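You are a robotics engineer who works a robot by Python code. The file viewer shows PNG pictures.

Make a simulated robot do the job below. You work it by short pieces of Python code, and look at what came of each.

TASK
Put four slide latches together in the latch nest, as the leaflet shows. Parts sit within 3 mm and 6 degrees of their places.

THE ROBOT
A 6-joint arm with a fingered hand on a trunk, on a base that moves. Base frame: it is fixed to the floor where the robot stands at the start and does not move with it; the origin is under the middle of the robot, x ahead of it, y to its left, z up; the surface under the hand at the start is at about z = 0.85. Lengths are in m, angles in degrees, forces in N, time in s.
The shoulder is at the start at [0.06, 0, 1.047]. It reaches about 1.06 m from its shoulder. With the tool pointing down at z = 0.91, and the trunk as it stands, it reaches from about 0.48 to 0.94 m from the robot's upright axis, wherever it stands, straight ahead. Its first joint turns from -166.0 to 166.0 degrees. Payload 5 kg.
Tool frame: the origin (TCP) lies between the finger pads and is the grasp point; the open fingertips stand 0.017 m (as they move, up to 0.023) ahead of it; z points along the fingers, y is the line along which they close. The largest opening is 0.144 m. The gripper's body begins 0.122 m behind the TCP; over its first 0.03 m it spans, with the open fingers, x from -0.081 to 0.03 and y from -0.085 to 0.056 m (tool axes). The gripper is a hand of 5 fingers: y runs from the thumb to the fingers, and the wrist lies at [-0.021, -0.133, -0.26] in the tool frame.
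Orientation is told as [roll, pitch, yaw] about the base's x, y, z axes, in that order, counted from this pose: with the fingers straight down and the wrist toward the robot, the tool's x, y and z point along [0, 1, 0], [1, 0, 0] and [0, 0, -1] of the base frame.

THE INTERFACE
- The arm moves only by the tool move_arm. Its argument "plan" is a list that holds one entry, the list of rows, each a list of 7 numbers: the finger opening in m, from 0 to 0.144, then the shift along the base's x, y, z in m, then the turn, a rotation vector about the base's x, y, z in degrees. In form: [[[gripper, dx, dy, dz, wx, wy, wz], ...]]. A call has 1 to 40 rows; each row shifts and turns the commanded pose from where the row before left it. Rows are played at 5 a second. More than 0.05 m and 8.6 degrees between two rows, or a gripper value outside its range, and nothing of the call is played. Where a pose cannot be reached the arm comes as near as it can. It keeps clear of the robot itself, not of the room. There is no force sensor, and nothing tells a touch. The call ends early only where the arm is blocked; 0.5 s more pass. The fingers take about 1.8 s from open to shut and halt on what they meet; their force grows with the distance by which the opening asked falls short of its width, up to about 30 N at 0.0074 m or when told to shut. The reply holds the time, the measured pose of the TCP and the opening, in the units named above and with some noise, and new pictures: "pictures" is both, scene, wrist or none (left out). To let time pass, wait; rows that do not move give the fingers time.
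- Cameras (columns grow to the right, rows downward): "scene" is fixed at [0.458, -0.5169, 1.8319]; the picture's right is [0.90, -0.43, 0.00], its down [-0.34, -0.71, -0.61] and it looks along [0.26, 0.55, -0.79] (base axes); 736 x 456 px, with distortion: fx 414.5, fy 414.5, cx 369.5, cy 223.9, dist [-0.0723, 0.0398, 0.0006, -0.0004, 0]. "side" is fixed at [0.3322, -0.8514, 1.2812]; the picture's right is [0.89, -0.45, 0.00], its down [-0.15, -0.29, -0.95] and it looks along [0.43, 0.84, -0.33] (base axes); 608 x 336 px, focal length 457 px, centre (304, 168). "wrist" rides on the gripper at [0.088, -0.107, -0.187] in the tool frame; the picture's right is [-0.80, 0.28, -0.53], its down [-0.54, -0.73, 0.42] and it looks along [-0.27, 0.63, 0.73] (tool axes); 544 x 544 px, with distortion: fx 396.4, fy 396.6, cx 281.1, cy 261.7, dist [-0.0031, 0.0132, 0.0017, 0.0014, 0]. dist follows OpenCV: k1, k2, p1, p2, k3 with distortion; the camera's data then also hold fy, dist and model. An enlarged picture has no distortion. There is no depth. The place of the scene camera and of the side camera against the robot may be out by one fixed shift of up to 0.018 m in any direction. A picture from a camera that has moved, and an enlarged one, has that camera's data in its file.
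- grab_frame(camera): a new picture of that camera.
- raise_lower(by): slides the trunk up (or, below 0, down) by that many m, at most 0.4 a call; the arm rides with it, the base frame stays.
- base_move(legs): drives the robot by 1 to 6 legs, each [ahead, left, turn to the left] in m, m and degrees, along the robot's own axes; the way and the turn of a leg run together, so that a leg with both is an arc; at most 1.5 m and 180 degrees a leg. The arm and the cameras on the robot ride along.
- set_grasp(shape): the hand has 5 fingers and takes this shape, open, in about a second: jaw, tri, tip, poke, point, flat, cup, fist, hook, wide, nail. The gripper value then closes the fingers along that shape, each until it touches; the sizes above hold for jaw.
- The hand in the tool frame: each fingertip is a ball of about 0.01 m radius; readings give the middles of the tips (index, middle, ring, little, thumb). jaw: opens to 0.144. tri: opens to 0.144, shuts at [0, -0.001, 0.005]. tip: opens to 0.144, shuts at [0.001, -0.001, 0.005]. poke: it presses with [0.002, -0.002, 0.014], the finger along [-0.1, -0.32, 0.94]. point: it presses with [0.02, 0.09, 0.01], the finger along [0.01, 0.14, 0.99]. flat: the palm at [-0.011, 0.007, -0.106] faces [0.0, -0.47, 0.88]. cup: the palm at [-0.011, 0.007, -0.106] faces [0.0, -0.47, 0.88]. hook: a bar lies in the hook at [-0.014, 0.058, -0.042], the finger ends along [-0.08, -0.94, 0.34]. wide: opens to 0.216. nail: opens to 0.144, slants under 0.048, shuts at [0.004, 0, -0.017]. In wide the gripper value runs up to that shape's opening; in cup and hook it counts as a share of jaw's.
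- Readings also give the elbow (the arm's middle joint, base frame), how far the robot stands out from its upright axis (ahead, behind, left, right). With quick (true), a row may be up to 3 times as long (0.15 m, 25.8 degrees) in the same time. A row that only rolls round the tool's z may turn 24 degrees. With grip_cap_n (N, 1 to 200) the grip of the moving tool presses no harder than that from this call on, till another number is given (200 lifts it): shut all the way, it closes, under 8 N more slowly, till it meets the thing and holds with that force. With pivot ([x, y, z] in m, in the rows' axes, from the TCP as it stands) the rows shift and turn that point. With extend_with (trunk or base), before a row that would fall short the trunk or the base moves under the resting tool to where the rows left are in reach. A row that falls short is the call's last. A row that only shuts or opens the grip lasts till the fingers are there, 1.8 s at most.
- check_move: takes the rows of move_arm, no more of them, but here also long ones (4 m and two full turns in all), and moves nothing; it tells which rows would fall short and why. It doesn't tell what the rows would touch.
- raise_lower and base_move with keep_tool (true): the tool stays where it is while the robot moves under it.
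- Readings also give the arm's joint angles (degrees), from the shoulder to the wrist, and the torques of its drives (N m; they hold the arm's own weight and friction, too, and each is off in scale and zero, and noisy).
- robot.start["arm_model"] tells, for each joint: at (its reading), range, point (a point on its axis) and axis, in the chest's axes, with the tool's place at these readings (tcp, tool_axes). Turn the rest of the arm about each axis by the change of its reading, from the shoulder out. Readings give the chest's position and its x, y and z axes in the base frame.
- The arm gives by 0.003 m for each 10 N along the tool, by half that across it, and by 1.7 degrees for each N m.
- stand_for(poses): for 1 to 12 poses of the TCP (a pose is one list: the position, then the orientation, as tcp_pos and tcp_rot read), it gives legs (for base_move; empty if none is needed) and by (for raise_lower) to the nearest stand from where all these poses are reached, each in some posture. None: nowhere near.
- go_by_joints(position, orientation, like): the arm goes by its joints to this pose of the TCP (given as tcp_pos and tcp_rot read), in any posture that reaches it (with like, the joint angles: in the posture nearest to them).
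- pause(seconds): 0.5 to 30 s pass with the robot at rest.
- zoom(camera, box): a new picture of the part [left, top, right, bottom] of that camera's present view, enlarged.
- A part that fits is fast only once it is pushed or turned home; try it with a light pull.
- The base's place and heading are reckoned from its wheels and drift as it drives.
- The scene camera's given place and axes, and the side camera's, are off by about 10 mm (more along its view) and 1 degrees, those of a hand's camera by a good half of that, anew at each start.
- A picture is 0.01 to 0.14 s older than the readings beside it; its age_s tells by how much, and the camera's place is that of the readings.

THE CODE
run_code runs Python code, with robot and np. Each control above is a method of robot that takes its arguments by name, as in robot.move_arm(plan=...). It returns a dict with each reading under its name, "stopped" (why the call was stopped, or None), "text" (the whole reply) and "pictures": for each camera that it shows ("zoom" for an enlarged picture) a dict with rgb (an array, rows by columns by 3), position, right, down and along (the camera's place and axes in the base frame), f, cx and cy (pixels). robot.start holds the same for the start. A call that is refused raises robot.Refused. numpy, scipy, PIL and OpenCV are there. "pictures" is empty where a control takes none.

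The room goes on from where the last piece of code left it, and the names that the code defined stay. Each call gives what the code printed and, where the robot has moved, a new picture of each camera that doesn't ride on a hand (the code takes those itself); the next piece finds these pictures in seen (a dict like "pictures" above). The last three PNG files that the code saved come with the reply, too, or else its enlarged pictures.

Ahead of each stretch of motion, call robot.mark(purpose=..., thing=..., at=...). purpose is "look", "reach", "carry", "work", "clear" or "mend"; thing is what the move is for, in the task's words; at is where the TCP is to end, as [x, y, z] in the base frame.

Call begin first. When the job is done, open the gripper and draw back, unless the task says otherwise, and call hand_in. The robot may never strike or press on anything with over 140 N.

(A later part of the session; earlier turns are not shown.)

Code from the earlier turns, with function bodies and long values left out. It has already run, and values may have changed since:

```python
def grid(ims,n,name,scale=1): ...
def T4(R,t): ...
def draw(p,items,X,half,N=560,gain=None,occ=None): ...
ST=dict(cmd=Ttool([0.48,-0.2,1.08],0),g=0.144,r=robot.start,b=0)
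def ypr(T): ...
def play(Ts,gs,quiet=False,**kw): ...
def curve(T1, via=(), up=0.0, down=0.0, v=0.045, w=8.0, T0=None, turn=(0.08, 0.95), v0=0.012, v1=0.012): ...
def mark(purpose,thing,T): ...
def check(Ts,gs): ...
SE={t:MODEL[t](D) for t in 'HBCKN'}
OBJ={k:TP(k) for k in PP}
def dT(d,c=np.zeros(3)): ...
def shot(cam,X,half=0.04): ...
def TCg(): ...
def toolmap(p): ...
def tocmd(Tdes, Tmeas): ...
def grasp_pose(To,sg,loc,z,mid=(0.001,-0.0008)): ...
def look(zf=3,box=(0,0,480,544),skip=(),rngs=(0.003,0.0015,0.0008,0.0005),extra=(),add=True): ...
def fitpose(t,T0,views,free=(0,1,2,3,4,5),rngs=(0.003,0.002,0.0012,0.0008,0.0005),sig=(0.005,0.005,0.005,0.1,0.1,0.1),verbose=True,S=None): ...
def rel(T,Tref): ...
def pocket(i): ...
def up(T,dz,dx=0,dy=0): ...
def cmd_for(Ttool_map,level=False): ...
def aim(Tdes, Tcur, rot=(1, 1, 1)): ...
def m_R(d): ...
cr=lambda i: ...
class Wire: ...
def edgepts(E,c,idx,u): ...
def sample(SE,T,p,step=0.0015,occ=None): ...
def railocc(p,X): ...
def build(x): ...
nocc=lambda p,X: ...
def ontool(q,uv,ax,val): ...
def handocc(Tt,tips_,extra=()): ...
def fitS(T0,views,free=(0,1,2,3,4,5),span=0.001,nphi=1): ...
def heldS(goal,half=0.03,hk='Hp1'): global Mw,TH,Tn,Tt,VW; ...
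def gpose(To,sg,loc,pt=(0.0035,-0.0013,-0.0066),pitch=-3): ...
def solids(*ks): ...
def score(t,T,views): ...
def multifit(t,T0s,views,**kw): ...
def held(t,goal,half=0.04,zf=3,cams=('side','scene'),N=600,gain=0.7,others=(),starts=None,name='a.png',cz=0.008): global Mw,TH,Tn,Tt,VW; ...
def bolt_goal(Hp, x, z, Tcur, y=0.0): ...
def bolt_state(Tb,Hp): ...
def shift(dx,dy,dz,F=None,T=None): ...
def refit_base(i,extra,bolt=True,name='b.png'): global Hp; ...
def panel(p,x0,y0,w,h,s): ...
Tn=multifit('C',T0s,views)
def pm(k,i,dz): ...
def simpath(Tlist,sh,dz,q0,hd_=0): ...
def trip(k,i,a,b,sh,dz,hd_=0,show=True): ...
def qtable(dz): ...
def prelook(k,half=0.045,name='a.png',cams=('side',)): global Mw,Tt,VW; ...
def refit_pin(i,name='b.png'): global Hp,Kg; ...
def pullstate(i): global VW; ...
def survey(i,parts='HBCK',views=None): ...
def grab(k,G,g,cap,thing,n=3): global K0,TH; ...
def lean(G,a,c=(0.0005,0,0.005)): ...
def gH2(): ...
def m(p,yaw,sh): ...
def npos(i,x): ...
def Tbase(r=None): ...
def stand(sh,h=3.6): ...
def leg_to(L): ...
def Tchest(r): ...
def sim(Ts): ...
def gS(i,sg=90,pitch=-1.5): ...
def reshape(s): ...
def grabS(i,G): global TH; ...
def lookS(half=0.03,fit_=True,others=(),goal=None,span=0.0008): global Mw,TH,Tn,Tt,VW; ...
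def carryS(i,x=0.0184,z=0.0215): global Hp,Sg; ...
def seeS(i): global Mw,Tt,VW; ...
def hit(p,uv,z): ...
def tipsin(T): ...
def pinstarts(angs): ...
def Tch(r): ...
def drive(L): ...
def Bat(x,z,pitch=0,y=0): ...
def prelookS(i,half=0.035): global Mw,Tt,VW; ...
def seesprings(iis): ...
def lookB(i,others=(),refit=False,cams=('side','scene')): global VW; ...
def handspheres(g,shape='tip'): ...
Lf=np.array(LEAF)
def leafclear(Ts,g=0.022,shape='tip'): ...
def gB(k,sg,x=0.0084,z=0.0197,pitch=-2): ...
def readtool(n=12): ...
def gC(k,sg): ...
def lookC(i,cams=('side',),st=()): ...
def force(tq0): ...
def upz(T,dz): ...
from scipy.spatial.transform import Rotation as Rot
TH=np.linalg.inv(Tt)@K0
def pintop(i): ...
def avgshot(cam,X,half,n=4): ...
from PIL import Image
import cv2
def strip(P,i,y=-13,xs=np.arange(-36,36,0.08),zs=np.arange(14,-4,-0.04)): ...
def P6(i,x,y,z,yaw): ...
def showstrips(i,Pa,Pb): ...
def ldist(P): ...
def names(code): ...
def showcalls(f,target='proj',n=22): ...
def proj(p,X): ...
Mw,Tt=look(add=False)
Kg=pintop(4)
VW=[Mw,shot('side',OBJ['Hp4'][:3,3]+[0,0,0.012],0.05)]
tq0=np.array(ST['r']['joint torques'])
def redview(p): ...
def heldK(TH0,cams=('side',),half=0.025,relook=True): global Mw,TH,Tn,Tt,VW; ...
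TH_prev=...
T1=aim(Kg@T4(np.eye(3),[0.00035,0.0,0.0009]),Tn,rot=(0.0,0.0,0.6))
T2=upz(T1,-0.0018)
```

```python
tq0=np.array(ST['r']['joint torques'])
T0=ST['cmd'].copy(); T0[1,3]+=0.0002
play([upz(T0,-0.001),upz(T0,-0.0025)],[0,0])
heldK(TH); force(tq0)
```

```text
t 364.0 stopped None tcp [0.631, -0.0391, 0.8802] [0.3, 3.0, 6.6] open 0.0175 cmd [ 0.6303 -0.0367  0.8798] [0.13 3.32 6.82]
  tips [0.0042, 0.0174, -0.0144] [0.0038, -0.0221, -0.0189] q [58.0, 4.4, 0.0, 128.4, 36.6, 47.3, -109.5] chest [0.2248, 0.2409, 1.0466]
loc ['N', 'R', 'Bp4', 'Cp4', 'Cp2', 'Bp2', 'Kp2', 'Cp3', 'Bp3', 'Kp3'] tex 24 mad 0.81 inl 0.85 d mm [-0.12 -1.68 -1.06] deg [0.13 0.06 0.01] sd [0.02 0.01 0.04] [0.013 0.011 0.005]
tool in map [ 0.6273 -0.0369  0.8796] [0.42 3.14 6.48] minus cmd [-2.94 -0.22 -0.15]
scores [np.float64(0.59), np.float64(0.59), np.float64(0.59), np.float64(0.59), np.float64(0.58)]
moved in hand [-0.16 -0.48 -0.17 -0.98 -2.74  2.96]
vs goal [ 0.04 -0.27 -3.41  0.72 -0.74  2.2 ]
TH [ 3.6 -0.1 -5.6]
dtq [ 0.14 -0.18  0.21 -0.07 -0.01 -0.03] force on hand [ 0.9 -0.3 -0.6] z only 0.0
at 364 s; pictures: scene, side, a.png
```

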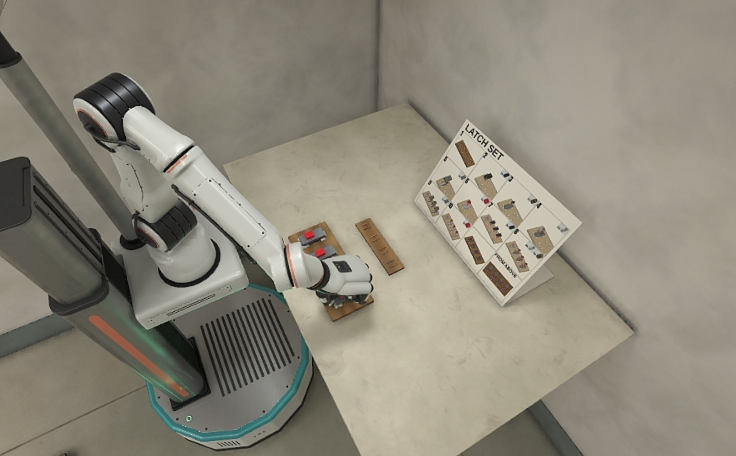

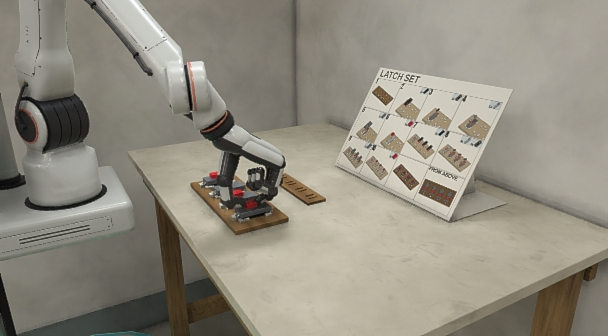

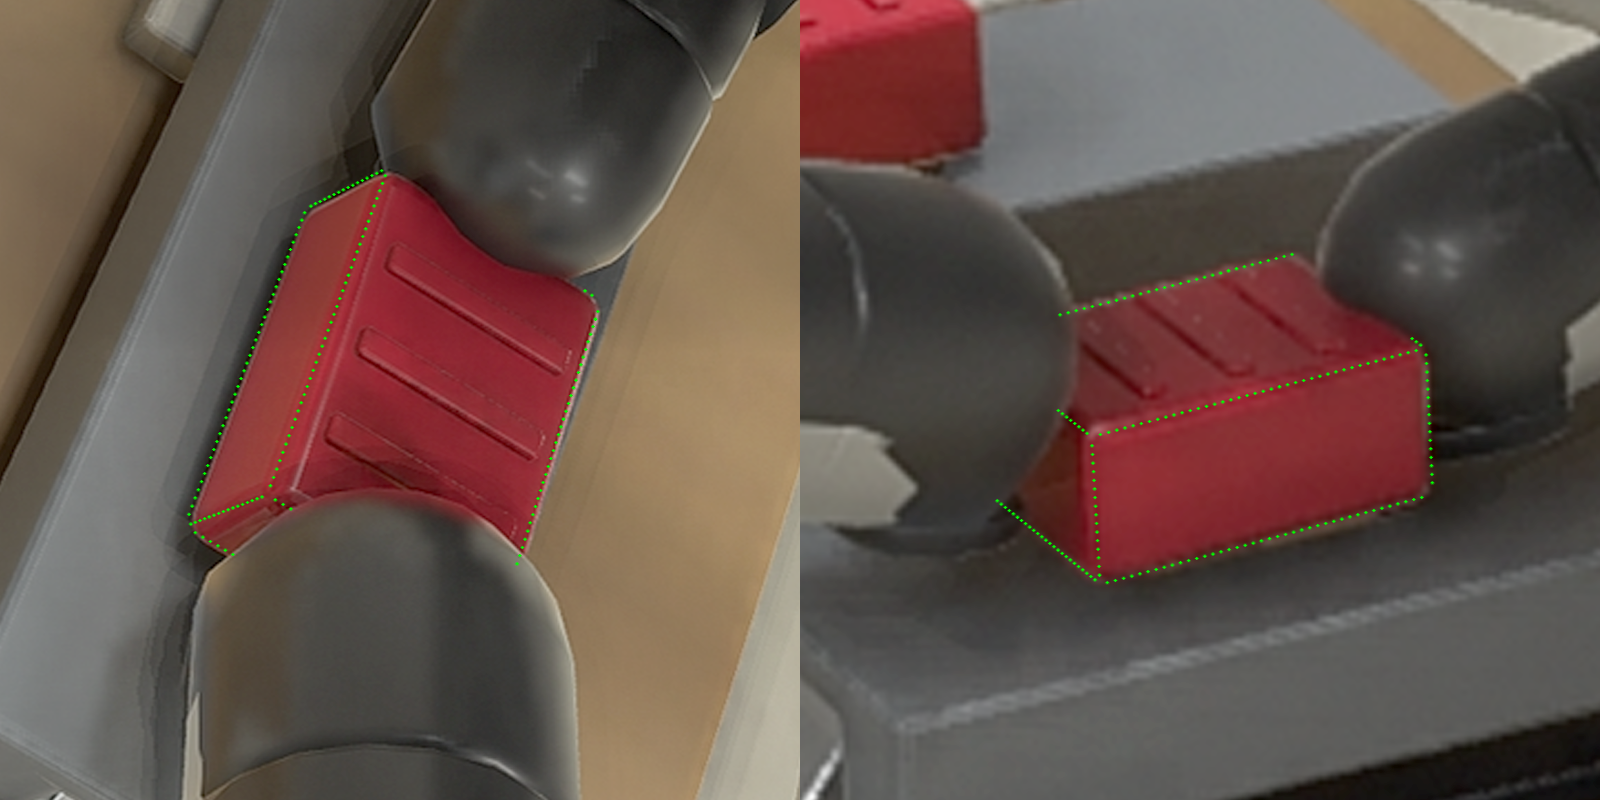

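```python
tq0=np.array(ST['r']['joint torques'])
Tk=aim(Tn@T4(Rot.from_euler('z',-1.3,degrees=True).as_matrix(),[0,0,0]),Tn)
T0=upz(Tk,0.0025)
print(np.round((Tk[:3,3]-ST['cmd'][:3,3])*1000,2),np.round(ypr(Tk),2))
Ts=[upz(T0,-d) for d in (0.0042,0.0062,0.0082)]
mark('work','knob',Ts[-1])
play(Ts,[0,0,0])
heldK(TH); force(tq0)
Xc=OBJ['Hp4'][:3,3]+[0,0,0.008]
P_dn=avgshot('side',Xc,0.05)
```

```text
[-0.08 -0.   -0.  ] [0.14 3.34 5.52]
t 364.9 stopped None tcp [0.6307, -0.039, 0.8766] [0.3, 3.1, 5.4] open 0.0181 cmd [ 0.6302 -0.0367  0.8741] [0.14 3.34 5.52]
  tips [0.0039, 0.0184, -0.0158] [0.0038, -0.0221, -0.0189] q [57.9, 4.5, 0.0, 128.8, 37.5, 46.1, -109.0] chest [0.2246, 0.2411, 1.0467]
loc ['N', 'R', 'Bp4', 'Cp4', 'Cp2', 'Bp2', 'Kp2', 'Cp3', 'Bp3', 'Kp3'] tex 11 mad 0.82 inl 0.87 d mm [-0.76 -1.1   0.44] deg [ 0.1  -0.    0.06] sd [0.02 0.01 0.04] [0.013 0.012 0.005]
tool in map [ 0.6277 -0.037   0.8764] [0.46 3.1  5.48] minus cmd [-2.47 -0.29  2.36]
scores [np.float64(0.57), np.float64(0.57), np.float64(0.57), np.float64(0.57), np.float64(0.56)]
moved in hand [-0.28 -0.32  1.28 -1.59  0.37  0.56]
vs goal [ 0.19 -0.71 -5.33 -0.84 -0.42  1.75]
TH [ 3.3 -0.5 -6.8]
dtq [-0.6   1.54  1.71 -0.39 -0.45 -0.07] force on hand [-0.5 -0.6  3.9] z only 4.1
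at 365 s; pictures: scene, side, a.png
```

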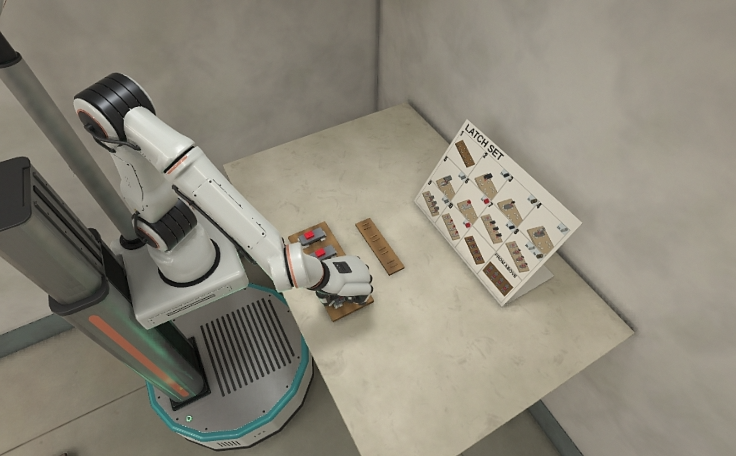

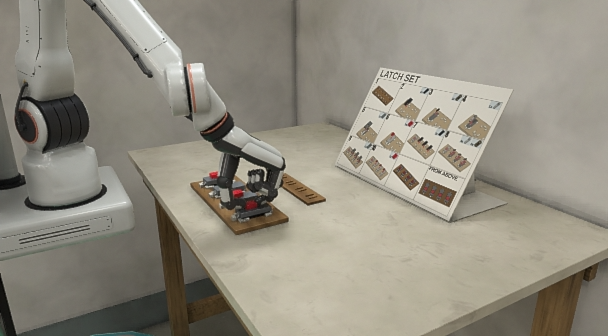

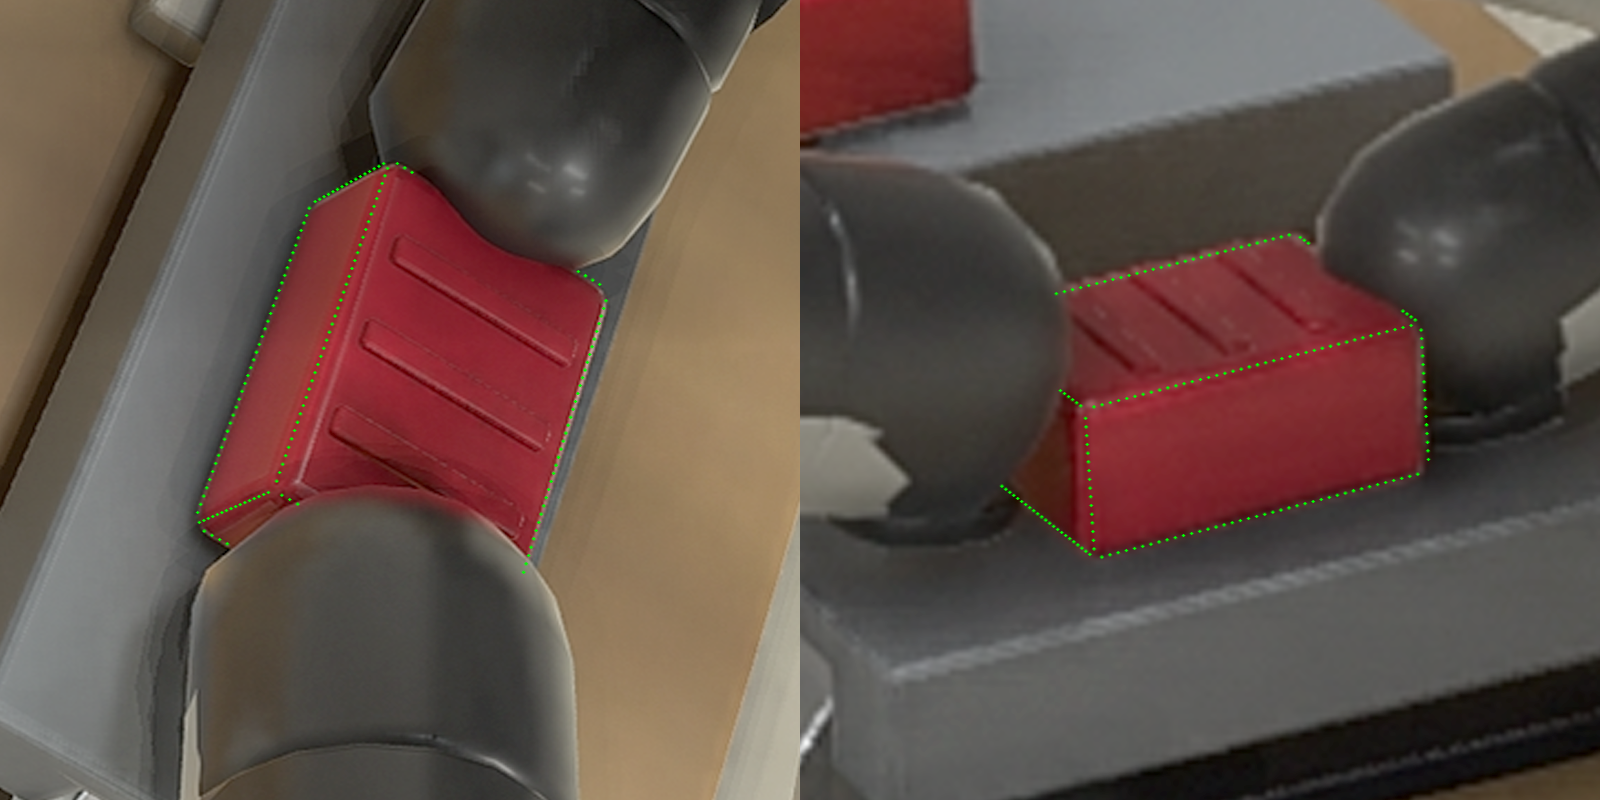

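```python
play([upz(T0,-0.0096)],[0]); force(tq0)
mark('work','knob',upz(T0,-0.0020))
play([upz(T0,-0.0055),upz(T0,-0.0020)],[0,0])
force(tq0)
P_up=avgshot('side',Xc,0.05)
sv={k:OBJ.pop(k) for k in ('Hp4','Cp4','Bp4')}
heldK(TH)
OBJ.update(sv)
showstrips(4,P_up,P_dn)
```

```text
t 365.3 stopped None tcp [0.6306, -0.039, 0.8762] [0.4, 3.0, 5.5] open 0.0186 cmd [ 0.6302 -0.0367  0.8727] [0.14 3.34 5.52]
  tips [0.0039, 0.0184, -0.0158] [0.0031, -0.0219, -0.0173] q [57.9, 4.6, 0.0, 128.9, 37.8, 46.0, -109.2] chest [0.2246, 0.2411, 1.0467]
dtq [ 0.25  3.16  2.88 -0.89 -0.43 -0.1 ] force on hand [ 1.1 -0.   7. ] z only 7.6
t 366.1 stopped None tcp [0.6295, -0.0381, 0.8798] [0.5, 3.0, 5.6] open 0.0174 cmd [ 0.6302 -0.0367  0.8803] [0.14 3.34 5.52]
  tips [0.0039, 0.0184, -0.0158] [0.0031, -0.0219, -0.0173] q [57.9, 4.1, 0.0, 128.7, 36.9, 46.6, -108.5] chest [0.2248, 0.2409, 1.0465]
dtq [-0.29 -0.26 -0.4   0.03  0.1   0.05] force on hand [-0.7 -0.1 -0.5] z only -0.8
loc ['N', 'R', 'Cp2', 'Bp2', 'Kp2', 'Cp3', 'Bp3', 'Kp3'] tex 11 mad 0.76 inl 0.87 d mm [-0.36 -0.78 -0.19] deg [0.04 0.03 0.03] sd [0.02 0.01 0.04] [0.013 0.012 0.005]
tool in map [ 0.627  -0.0372  0.8799] [0.41 3.16 5.49] minus cmd [-3.22 -0.53 -0.37]
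scores [np.float64(0.54), np.float64(0.54), np.float64(0.54), np.float64(0.53), np.float64(0.53)]
moved in hand [-0.17  0.47 -1.19  5.1  -0.6   1.04]
vs goal [-0.75 -0.44 -3.06  4.21 -0.93  2.82]
TH [ 3.7 -0.6 -5.6]
(-15, -6) (seam, skirt) pulled (4.72, 8.6) down (3.72, 7.72)
(-6, 4) (seam, skirt) pulled (4.88, 8.8) down (3.76, 7.72)
(5, 14) (seam, skirt) pulled (5.12, 9.0) down (3.8, 7.76)
at 366 s; pictures: scene, side, a.png, c.png
```

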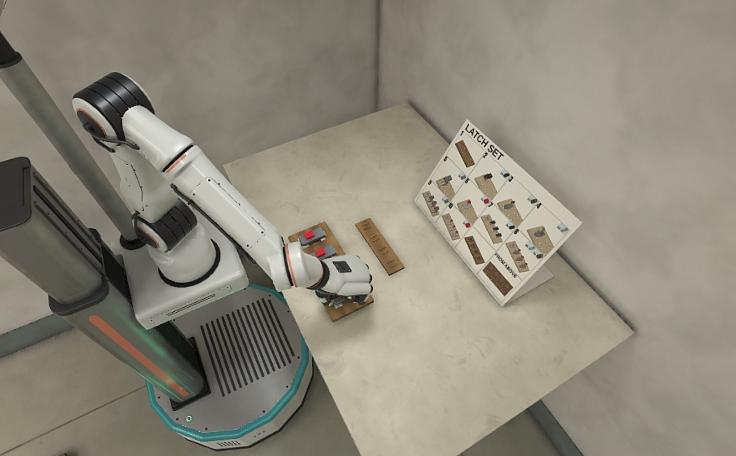

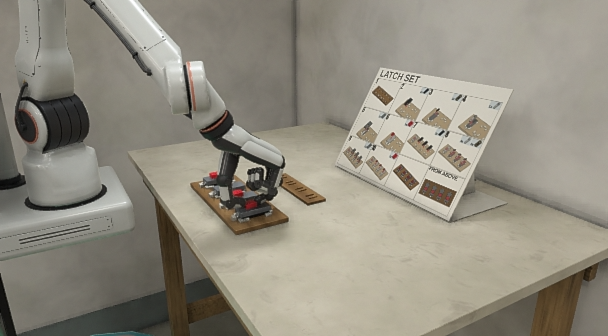

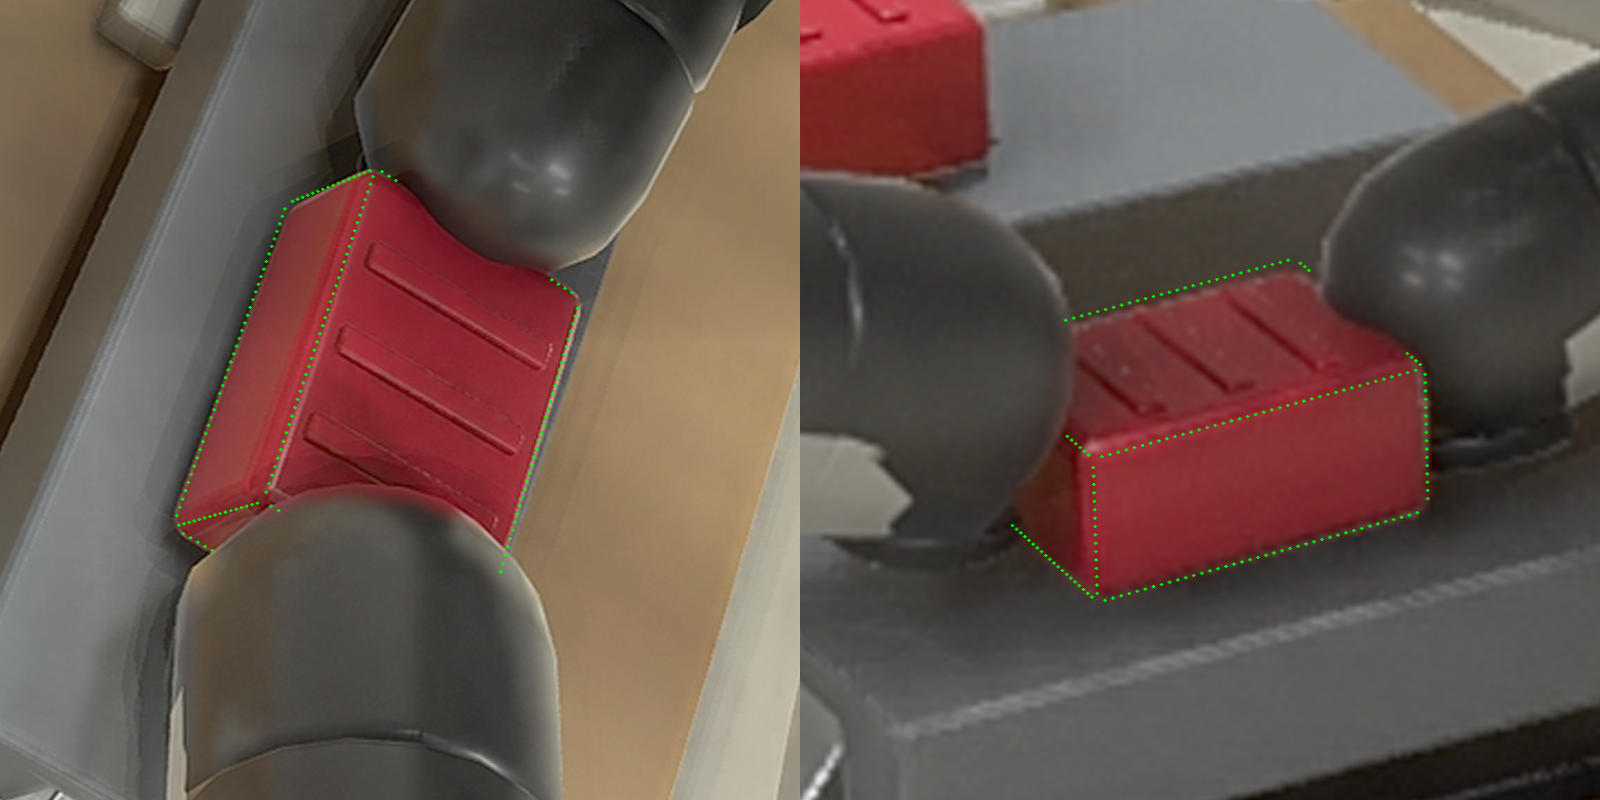

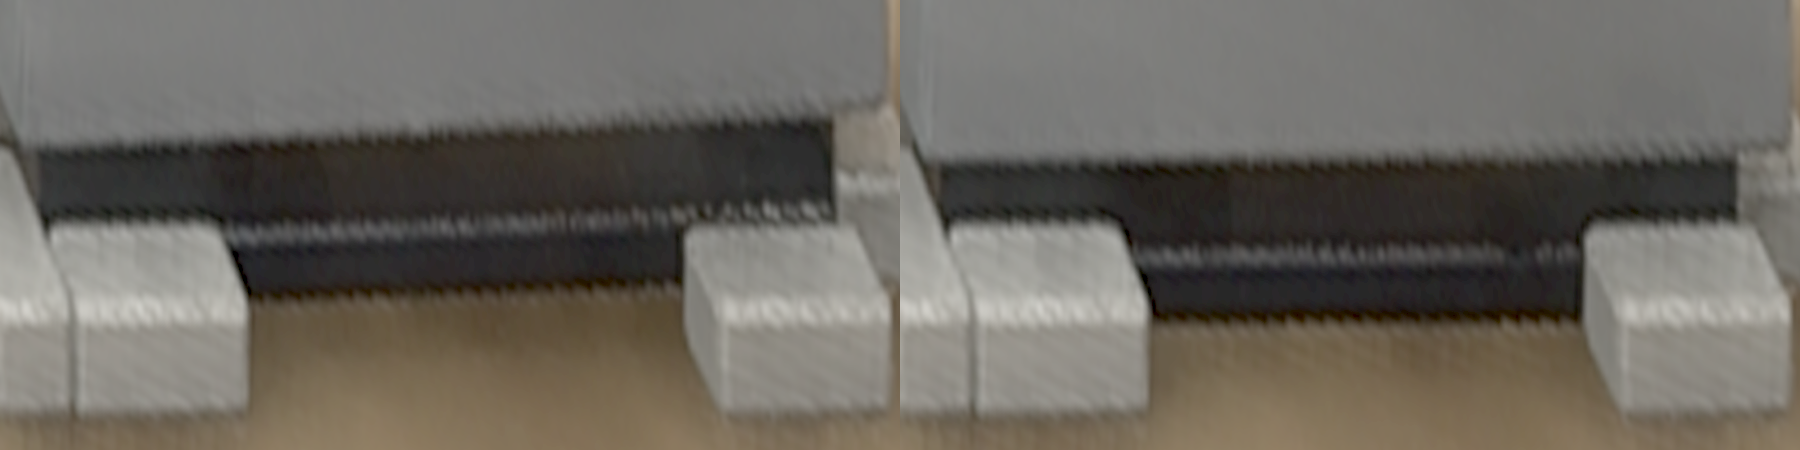

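```python
Tr=upz(T0,-0.0051)
mark('clear','knob',Tr)
play([upz(T0,-0.0057),Tr,Tr],[0,0,0.035])
OBJ['Kp4']=up(Kg,-0.0051)
Tl=[upz(Tr,0.008),upz(Tr,0.024)]
Tend=Tr.copy(); Tend[:3,3]=[0.74,0.20,1.01]
T2=curve(Tend,via=[(0.66,0.02,0.97)],up=0.03,T0=Tl[1],v0=0.02,v=0.045)
Ts=Tl+list(T2); gs=[0.035,0.035,0.035]+[0.06]+[0.144]*(len(T2)-2)
ok=check(Ts,gs); print(ok,leafclear(Ts,0.144,'nail').min())
for T,g_ in zip(Ts,gs): print(np.round(T[:3,3],3),g_)
assert ok
mark('clear','knob',Tend)
play(Ts,gs)
```

```text
t 368.2 stopped None tcp [0.6303, -0.0395, 0.8771] [0.5, 3.0, 5.6] open 0.0361 cmd [ 0.6302 -0.0367  0.8772] [0.14 3.34 5.52]
  tips [0.0035, 0.0278, -0.0164] [0.0017, -0.0287, -0.0168] q [57.8, 4.4, 0.0, 128.8, 37.3, 46.2, -108.7] chest [0.2248, 0.2409, 1.0466]
True 169.0
[ 0.63  -0.037  0.885] 0.035
[ 0.63  -0.037  0.901] 0.035
[ 0.633 -0.031  0.924] 0.035
[ 0.645 -0.009  0.95 ] 0.06
[0.661 0.026 0.964] 0.144
[0.678 0.062 0.976] 0.144
[0.694 0.098 0.986] 0.144
[0.711 0.134 0.995] 0.144
[0.724 0.164 1.002] 0.144
[0.734 0.186 1.007] 0.144
[0.74 0.2  1.01] 0.144
t 370.9 stopped None tcp [0.7407, 0.1981, 1.0089] [0.2, 3.2, 5.6] open 0.1379 cmd [0.74 0.2  1.01] [0.14 3.34 5.52]
  tips [-0.0005, 0.0816, 0.0043] [0.0005, -0.0827, 0.0031] q [17.0, -13.6, 0.0, 126.3, 7.1, 42.2, -41.5] chest [0.2261, 0.2427, 1.046]
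at 371 s; pictures: scene, side
```

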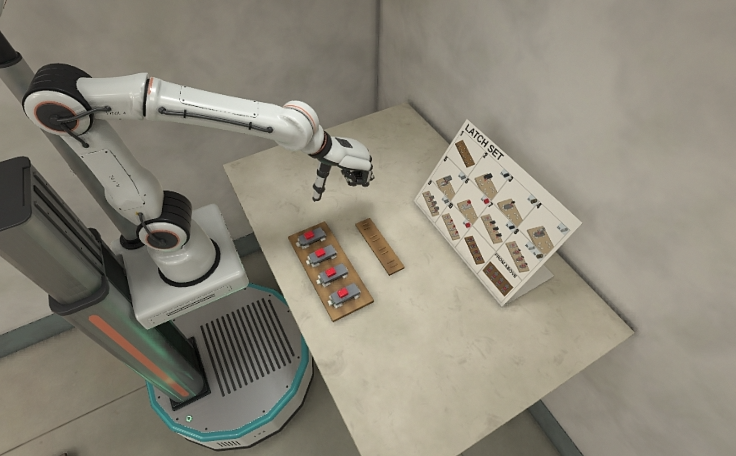

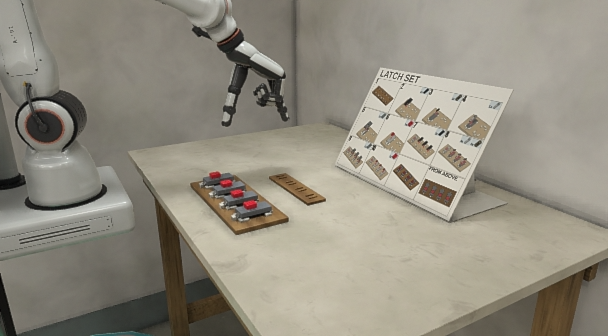

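```python
for i in (1,2,3,4):
    print('pocket',i); survey(i,parts='HBCK')
Xn=OBJ['N'][:3,3]+[0,0,0.012]
pa=shot('side',Xn,0.11); pb=shot('scene',Xn,0.16)
def nice(p,X,half,N):
    uv=proj(p,X)[0]; z=(X-p['position'])@p['along']; r=half*p['f']/z
    M=np.array([[2*r/N,0,uv[0]-r],[0,2*r/N,uv[1]-r]])
    im=cv2.warpAffine(p['rgb'],M,(N,N),flags=cv2.INTER_CUBIC|cv2.WARP_INVERSE_MAP)
    return np.clip(255*(im/255.)**0.75,0,255).astype(np.uint8)
Image.fromarray(np.hstack([nice(pa,Xn,0.11,900),nice(pb,Xn,0.16,900)])).save('a.png')
Xl=Lf.mean(0)*0.5+ (Lf[2]+Lf[3])*0.25+np.array([0,-0.06,-0.01])
pl=shot('side',Xl,0.15)
Image.fromarray(nice(pl,Xl,0.15,1200)).save('b.png')
```

```text
pocket 1
Kp1 [-8.33  0.36 19.93  0.    0.    1.33] score 0.70
Cp1 [-0.5   0.32  8.21  0.12 -0.17  0.56] score 0.61
Bp1 [-16.94   0.99   2.86   0.     0.     4.36] score 0.59
Hp1 [-0.61  0.44  0.13  0.12 -0.16 -0.14] score 0.54
pocket 2
Kp2 [-6.4  -0.12 20.23  0.    0.    3.21] score 0.65
Cp2 [ 0.33 -0.23  8.34  0.    0.    0.4 ] score 0.67
Bp2 [-14.91   0.09   2.86   0.     0.     2.98] score 0.52
Hp2 [0.42 0.08 0.1  0.   0.   0.15] score 0.56
pocket 3
Kp3 [-7.76  0.32 20.17  0.    0.    0.61] score 0.68
Cp3 [ 0.24 -0.    8.4   0.    0.   -0.09] score 0.65
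Bp3 [-16.77   0.4    2.86   0.     0.    -0.21] score 0.50
Hp3 [ 0.35  0.38  0.1   0.    0.   -0.25] score 0.73
pocket 4
Kp4 [-7.39 -0.08 20.21  0.    0.    2.16] score 0.69
Cp4 [-0.15  0.32  8.42  0.    0.    0.52] score 0.66
Bp4 [-16.55  -0.64   2.86   0.     0.     0.14] score 0.51
Hp4 [0.26 1.51 0.1  0.   0.   0.14] score 0.55
at 381 s; pictures: a.png, b.png
```

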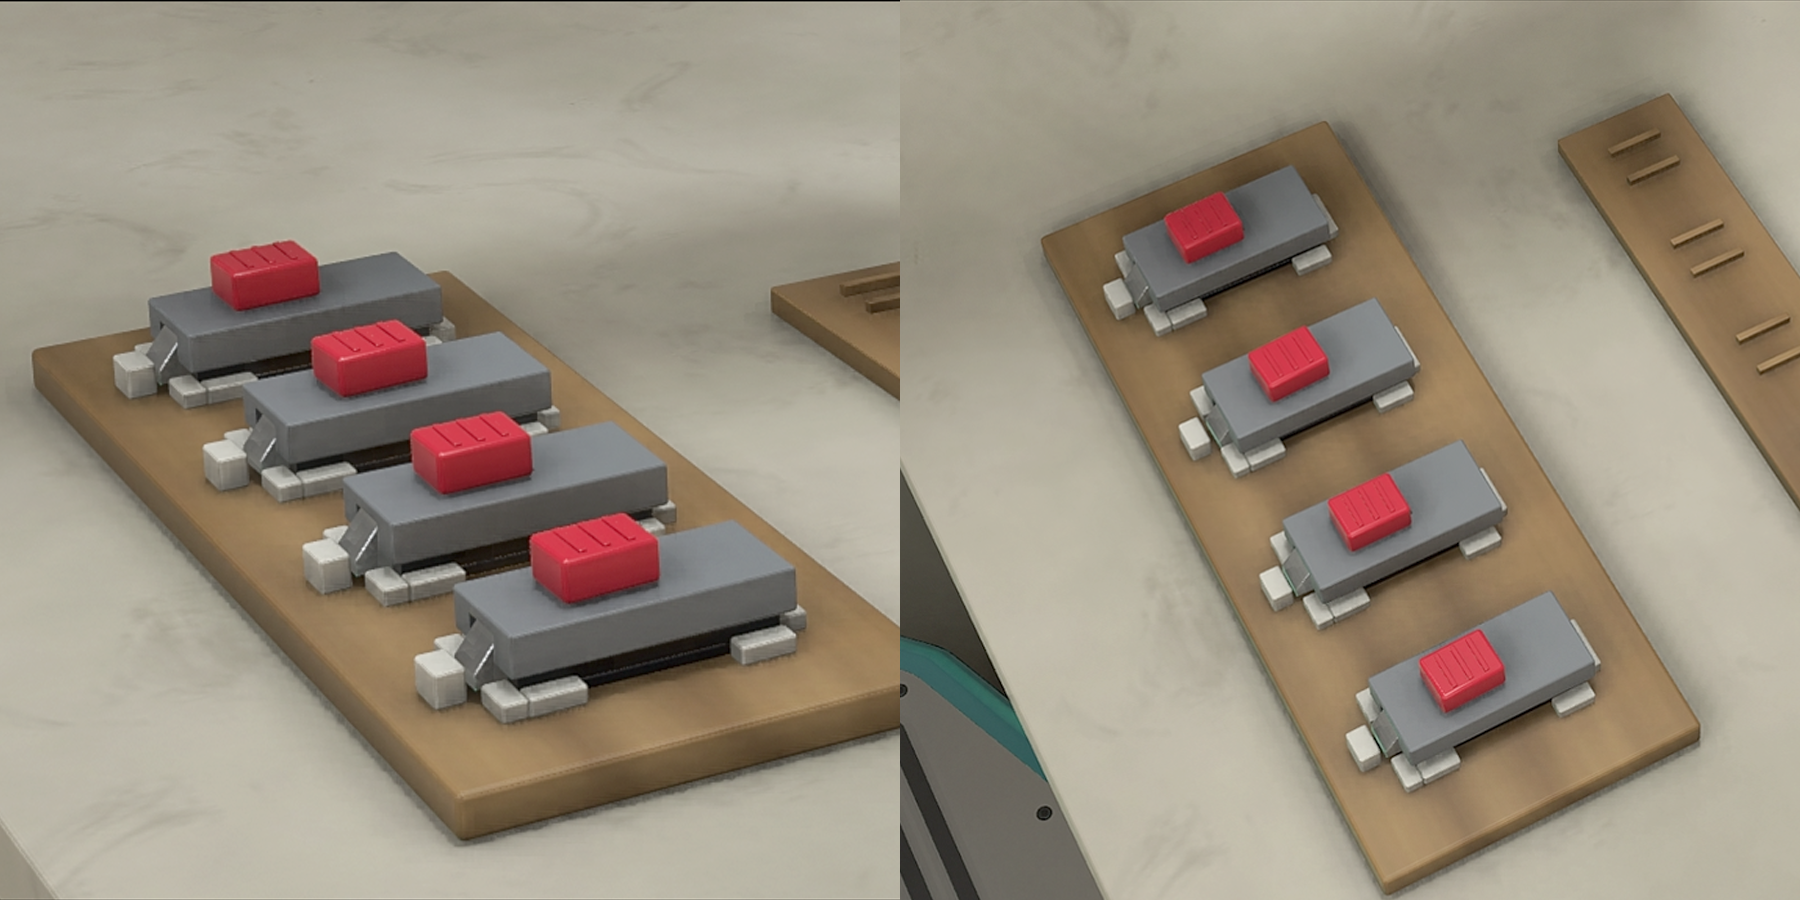

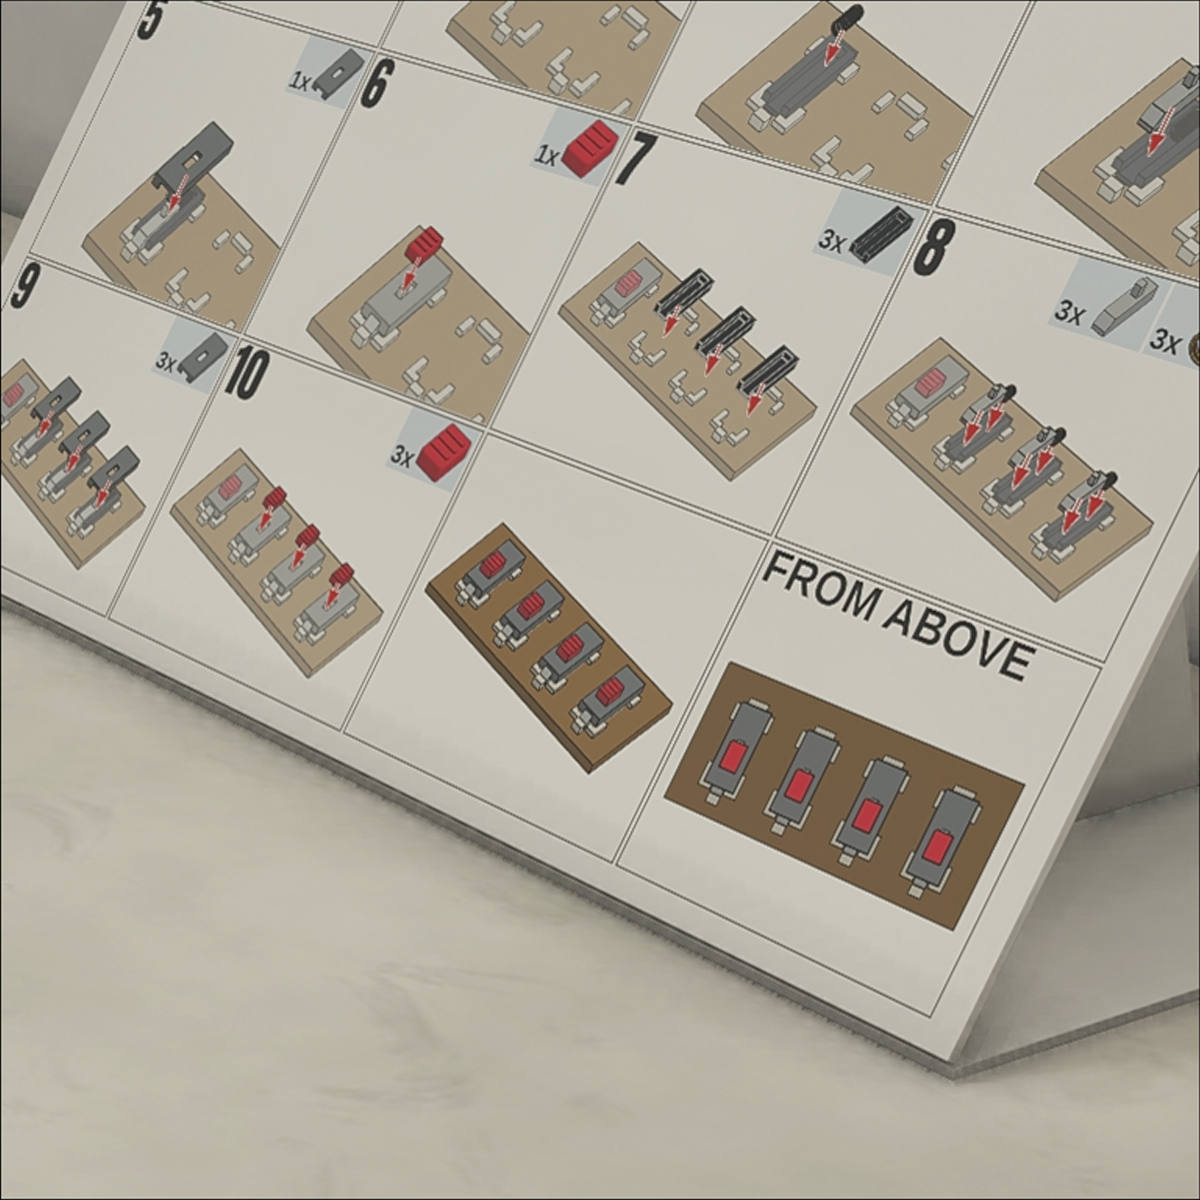

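```python
A1=avgshot('side',Xn,0.11,3); S1=robot.grab_frame(camera='scene'); print(S1.get('time_s'))
r2=robot.pause(seconds=2); print(r2['time_s'],r2['tcp_pos'],r2['opening'],r2['robot x, y, heading'],np.round(r2['fingertips'],4).tolist())
A2=avgshot('side',Xn,0.11,3); S2=robot.grab_frame(camera='scene'); print(S2.get('time_s'))
def dif(a,b):
    a=cv2.GaussianBlur(a.astype(np.float32).mean(2),(0,0),1.0); b=cv2.GaussianBlur(b.astype(np.float32).mean(2),(0,0),1.0)
    b*=a.mean()/b.mean(); return np.abs(a-b)
d1=dif(A1['rgb'],A2['rgb']); d2=dif(S1['pictures']['scene']['rgb'],S2['pictures']['scene']['rgb'])
print(d1.max(),d2.max())
Image.fromarray(np.clip(d1*12,0,255).astype(np.uint8)).save('a.png'); Image.fromarray(np.clip(d2*12,0,255).astype(np.uint8)).save('b.png')
for i in (1,2,3,4): survey(i,parts='CK')
```

```text
None
386.6 [0.7405, 0.1979, 1.0087] 0.1379 [0.2278, 0.2444, 3.5] [[-0.0005, 0.0816, 0.0043], [-0.012, -0.0052, -0.0669], [-0.035, -0.011, -0.0789], [-0.0512, -0.0119, -0.0885], [0.0005, -0.0827, 0.0031]]
None
0.9223938 4.3293304
Kp1 [-8.32  0.35 19.93  0.    0.    1.28] score 0.69
Cp1 [-0.5   0.31  8.22  0.12 -0.17  0.58] score 0.60
Kp2 [-6.41 -0.13 20.23  0.    0.    3.22] score 0.66
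Cp2 [ 0.33 -0.23  8.35  0.    0.    0.39] score 0.67
Kp3 [-7.76  0.31 20.18  0.    0.    0.71] score 0.68
Cp3 [ 0.25 -0.    8.39  0.    0.   -0.08] score 0.66
Kp4 [-7.39 -0.08 20.21  0.    0.    2.31] score 0.70
Cp4 [-0.15  0.32  8.42  0.    0.    0.51] score 0.66
at 392 s; pictures: scene, side, a.png, b.png
```

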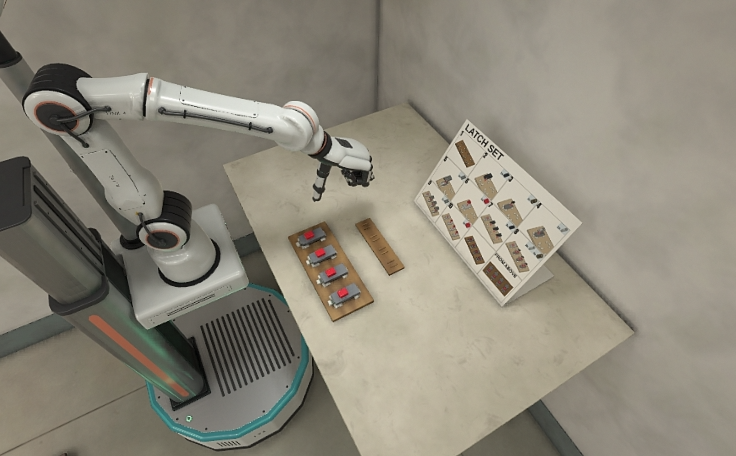

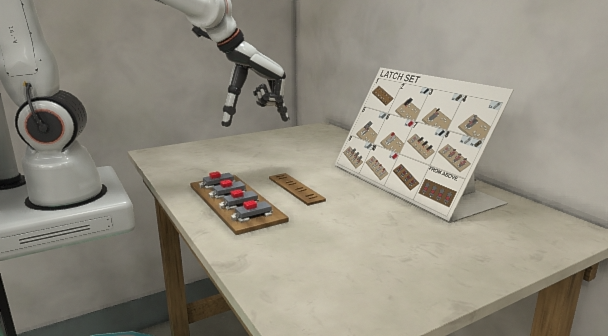

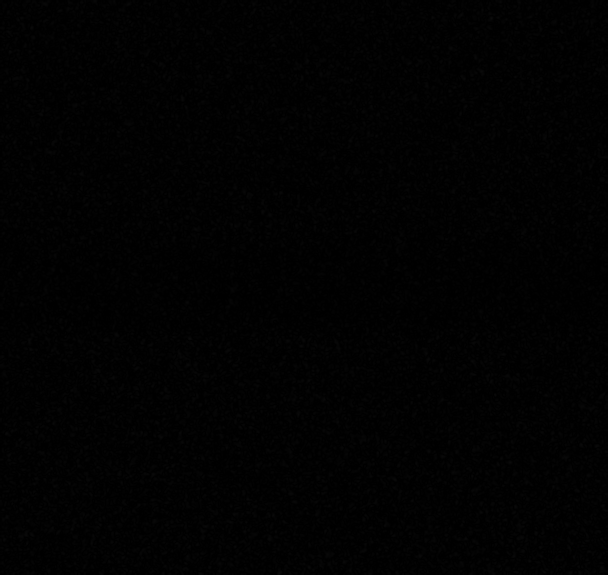

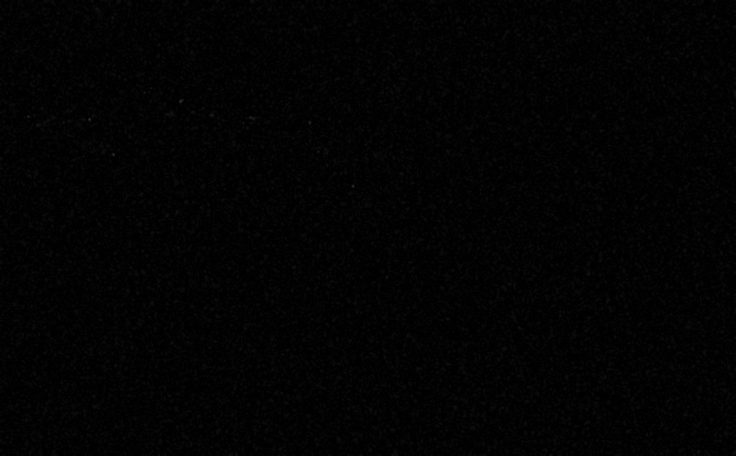

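Request:
hand_in()

```text
Handed in.
```

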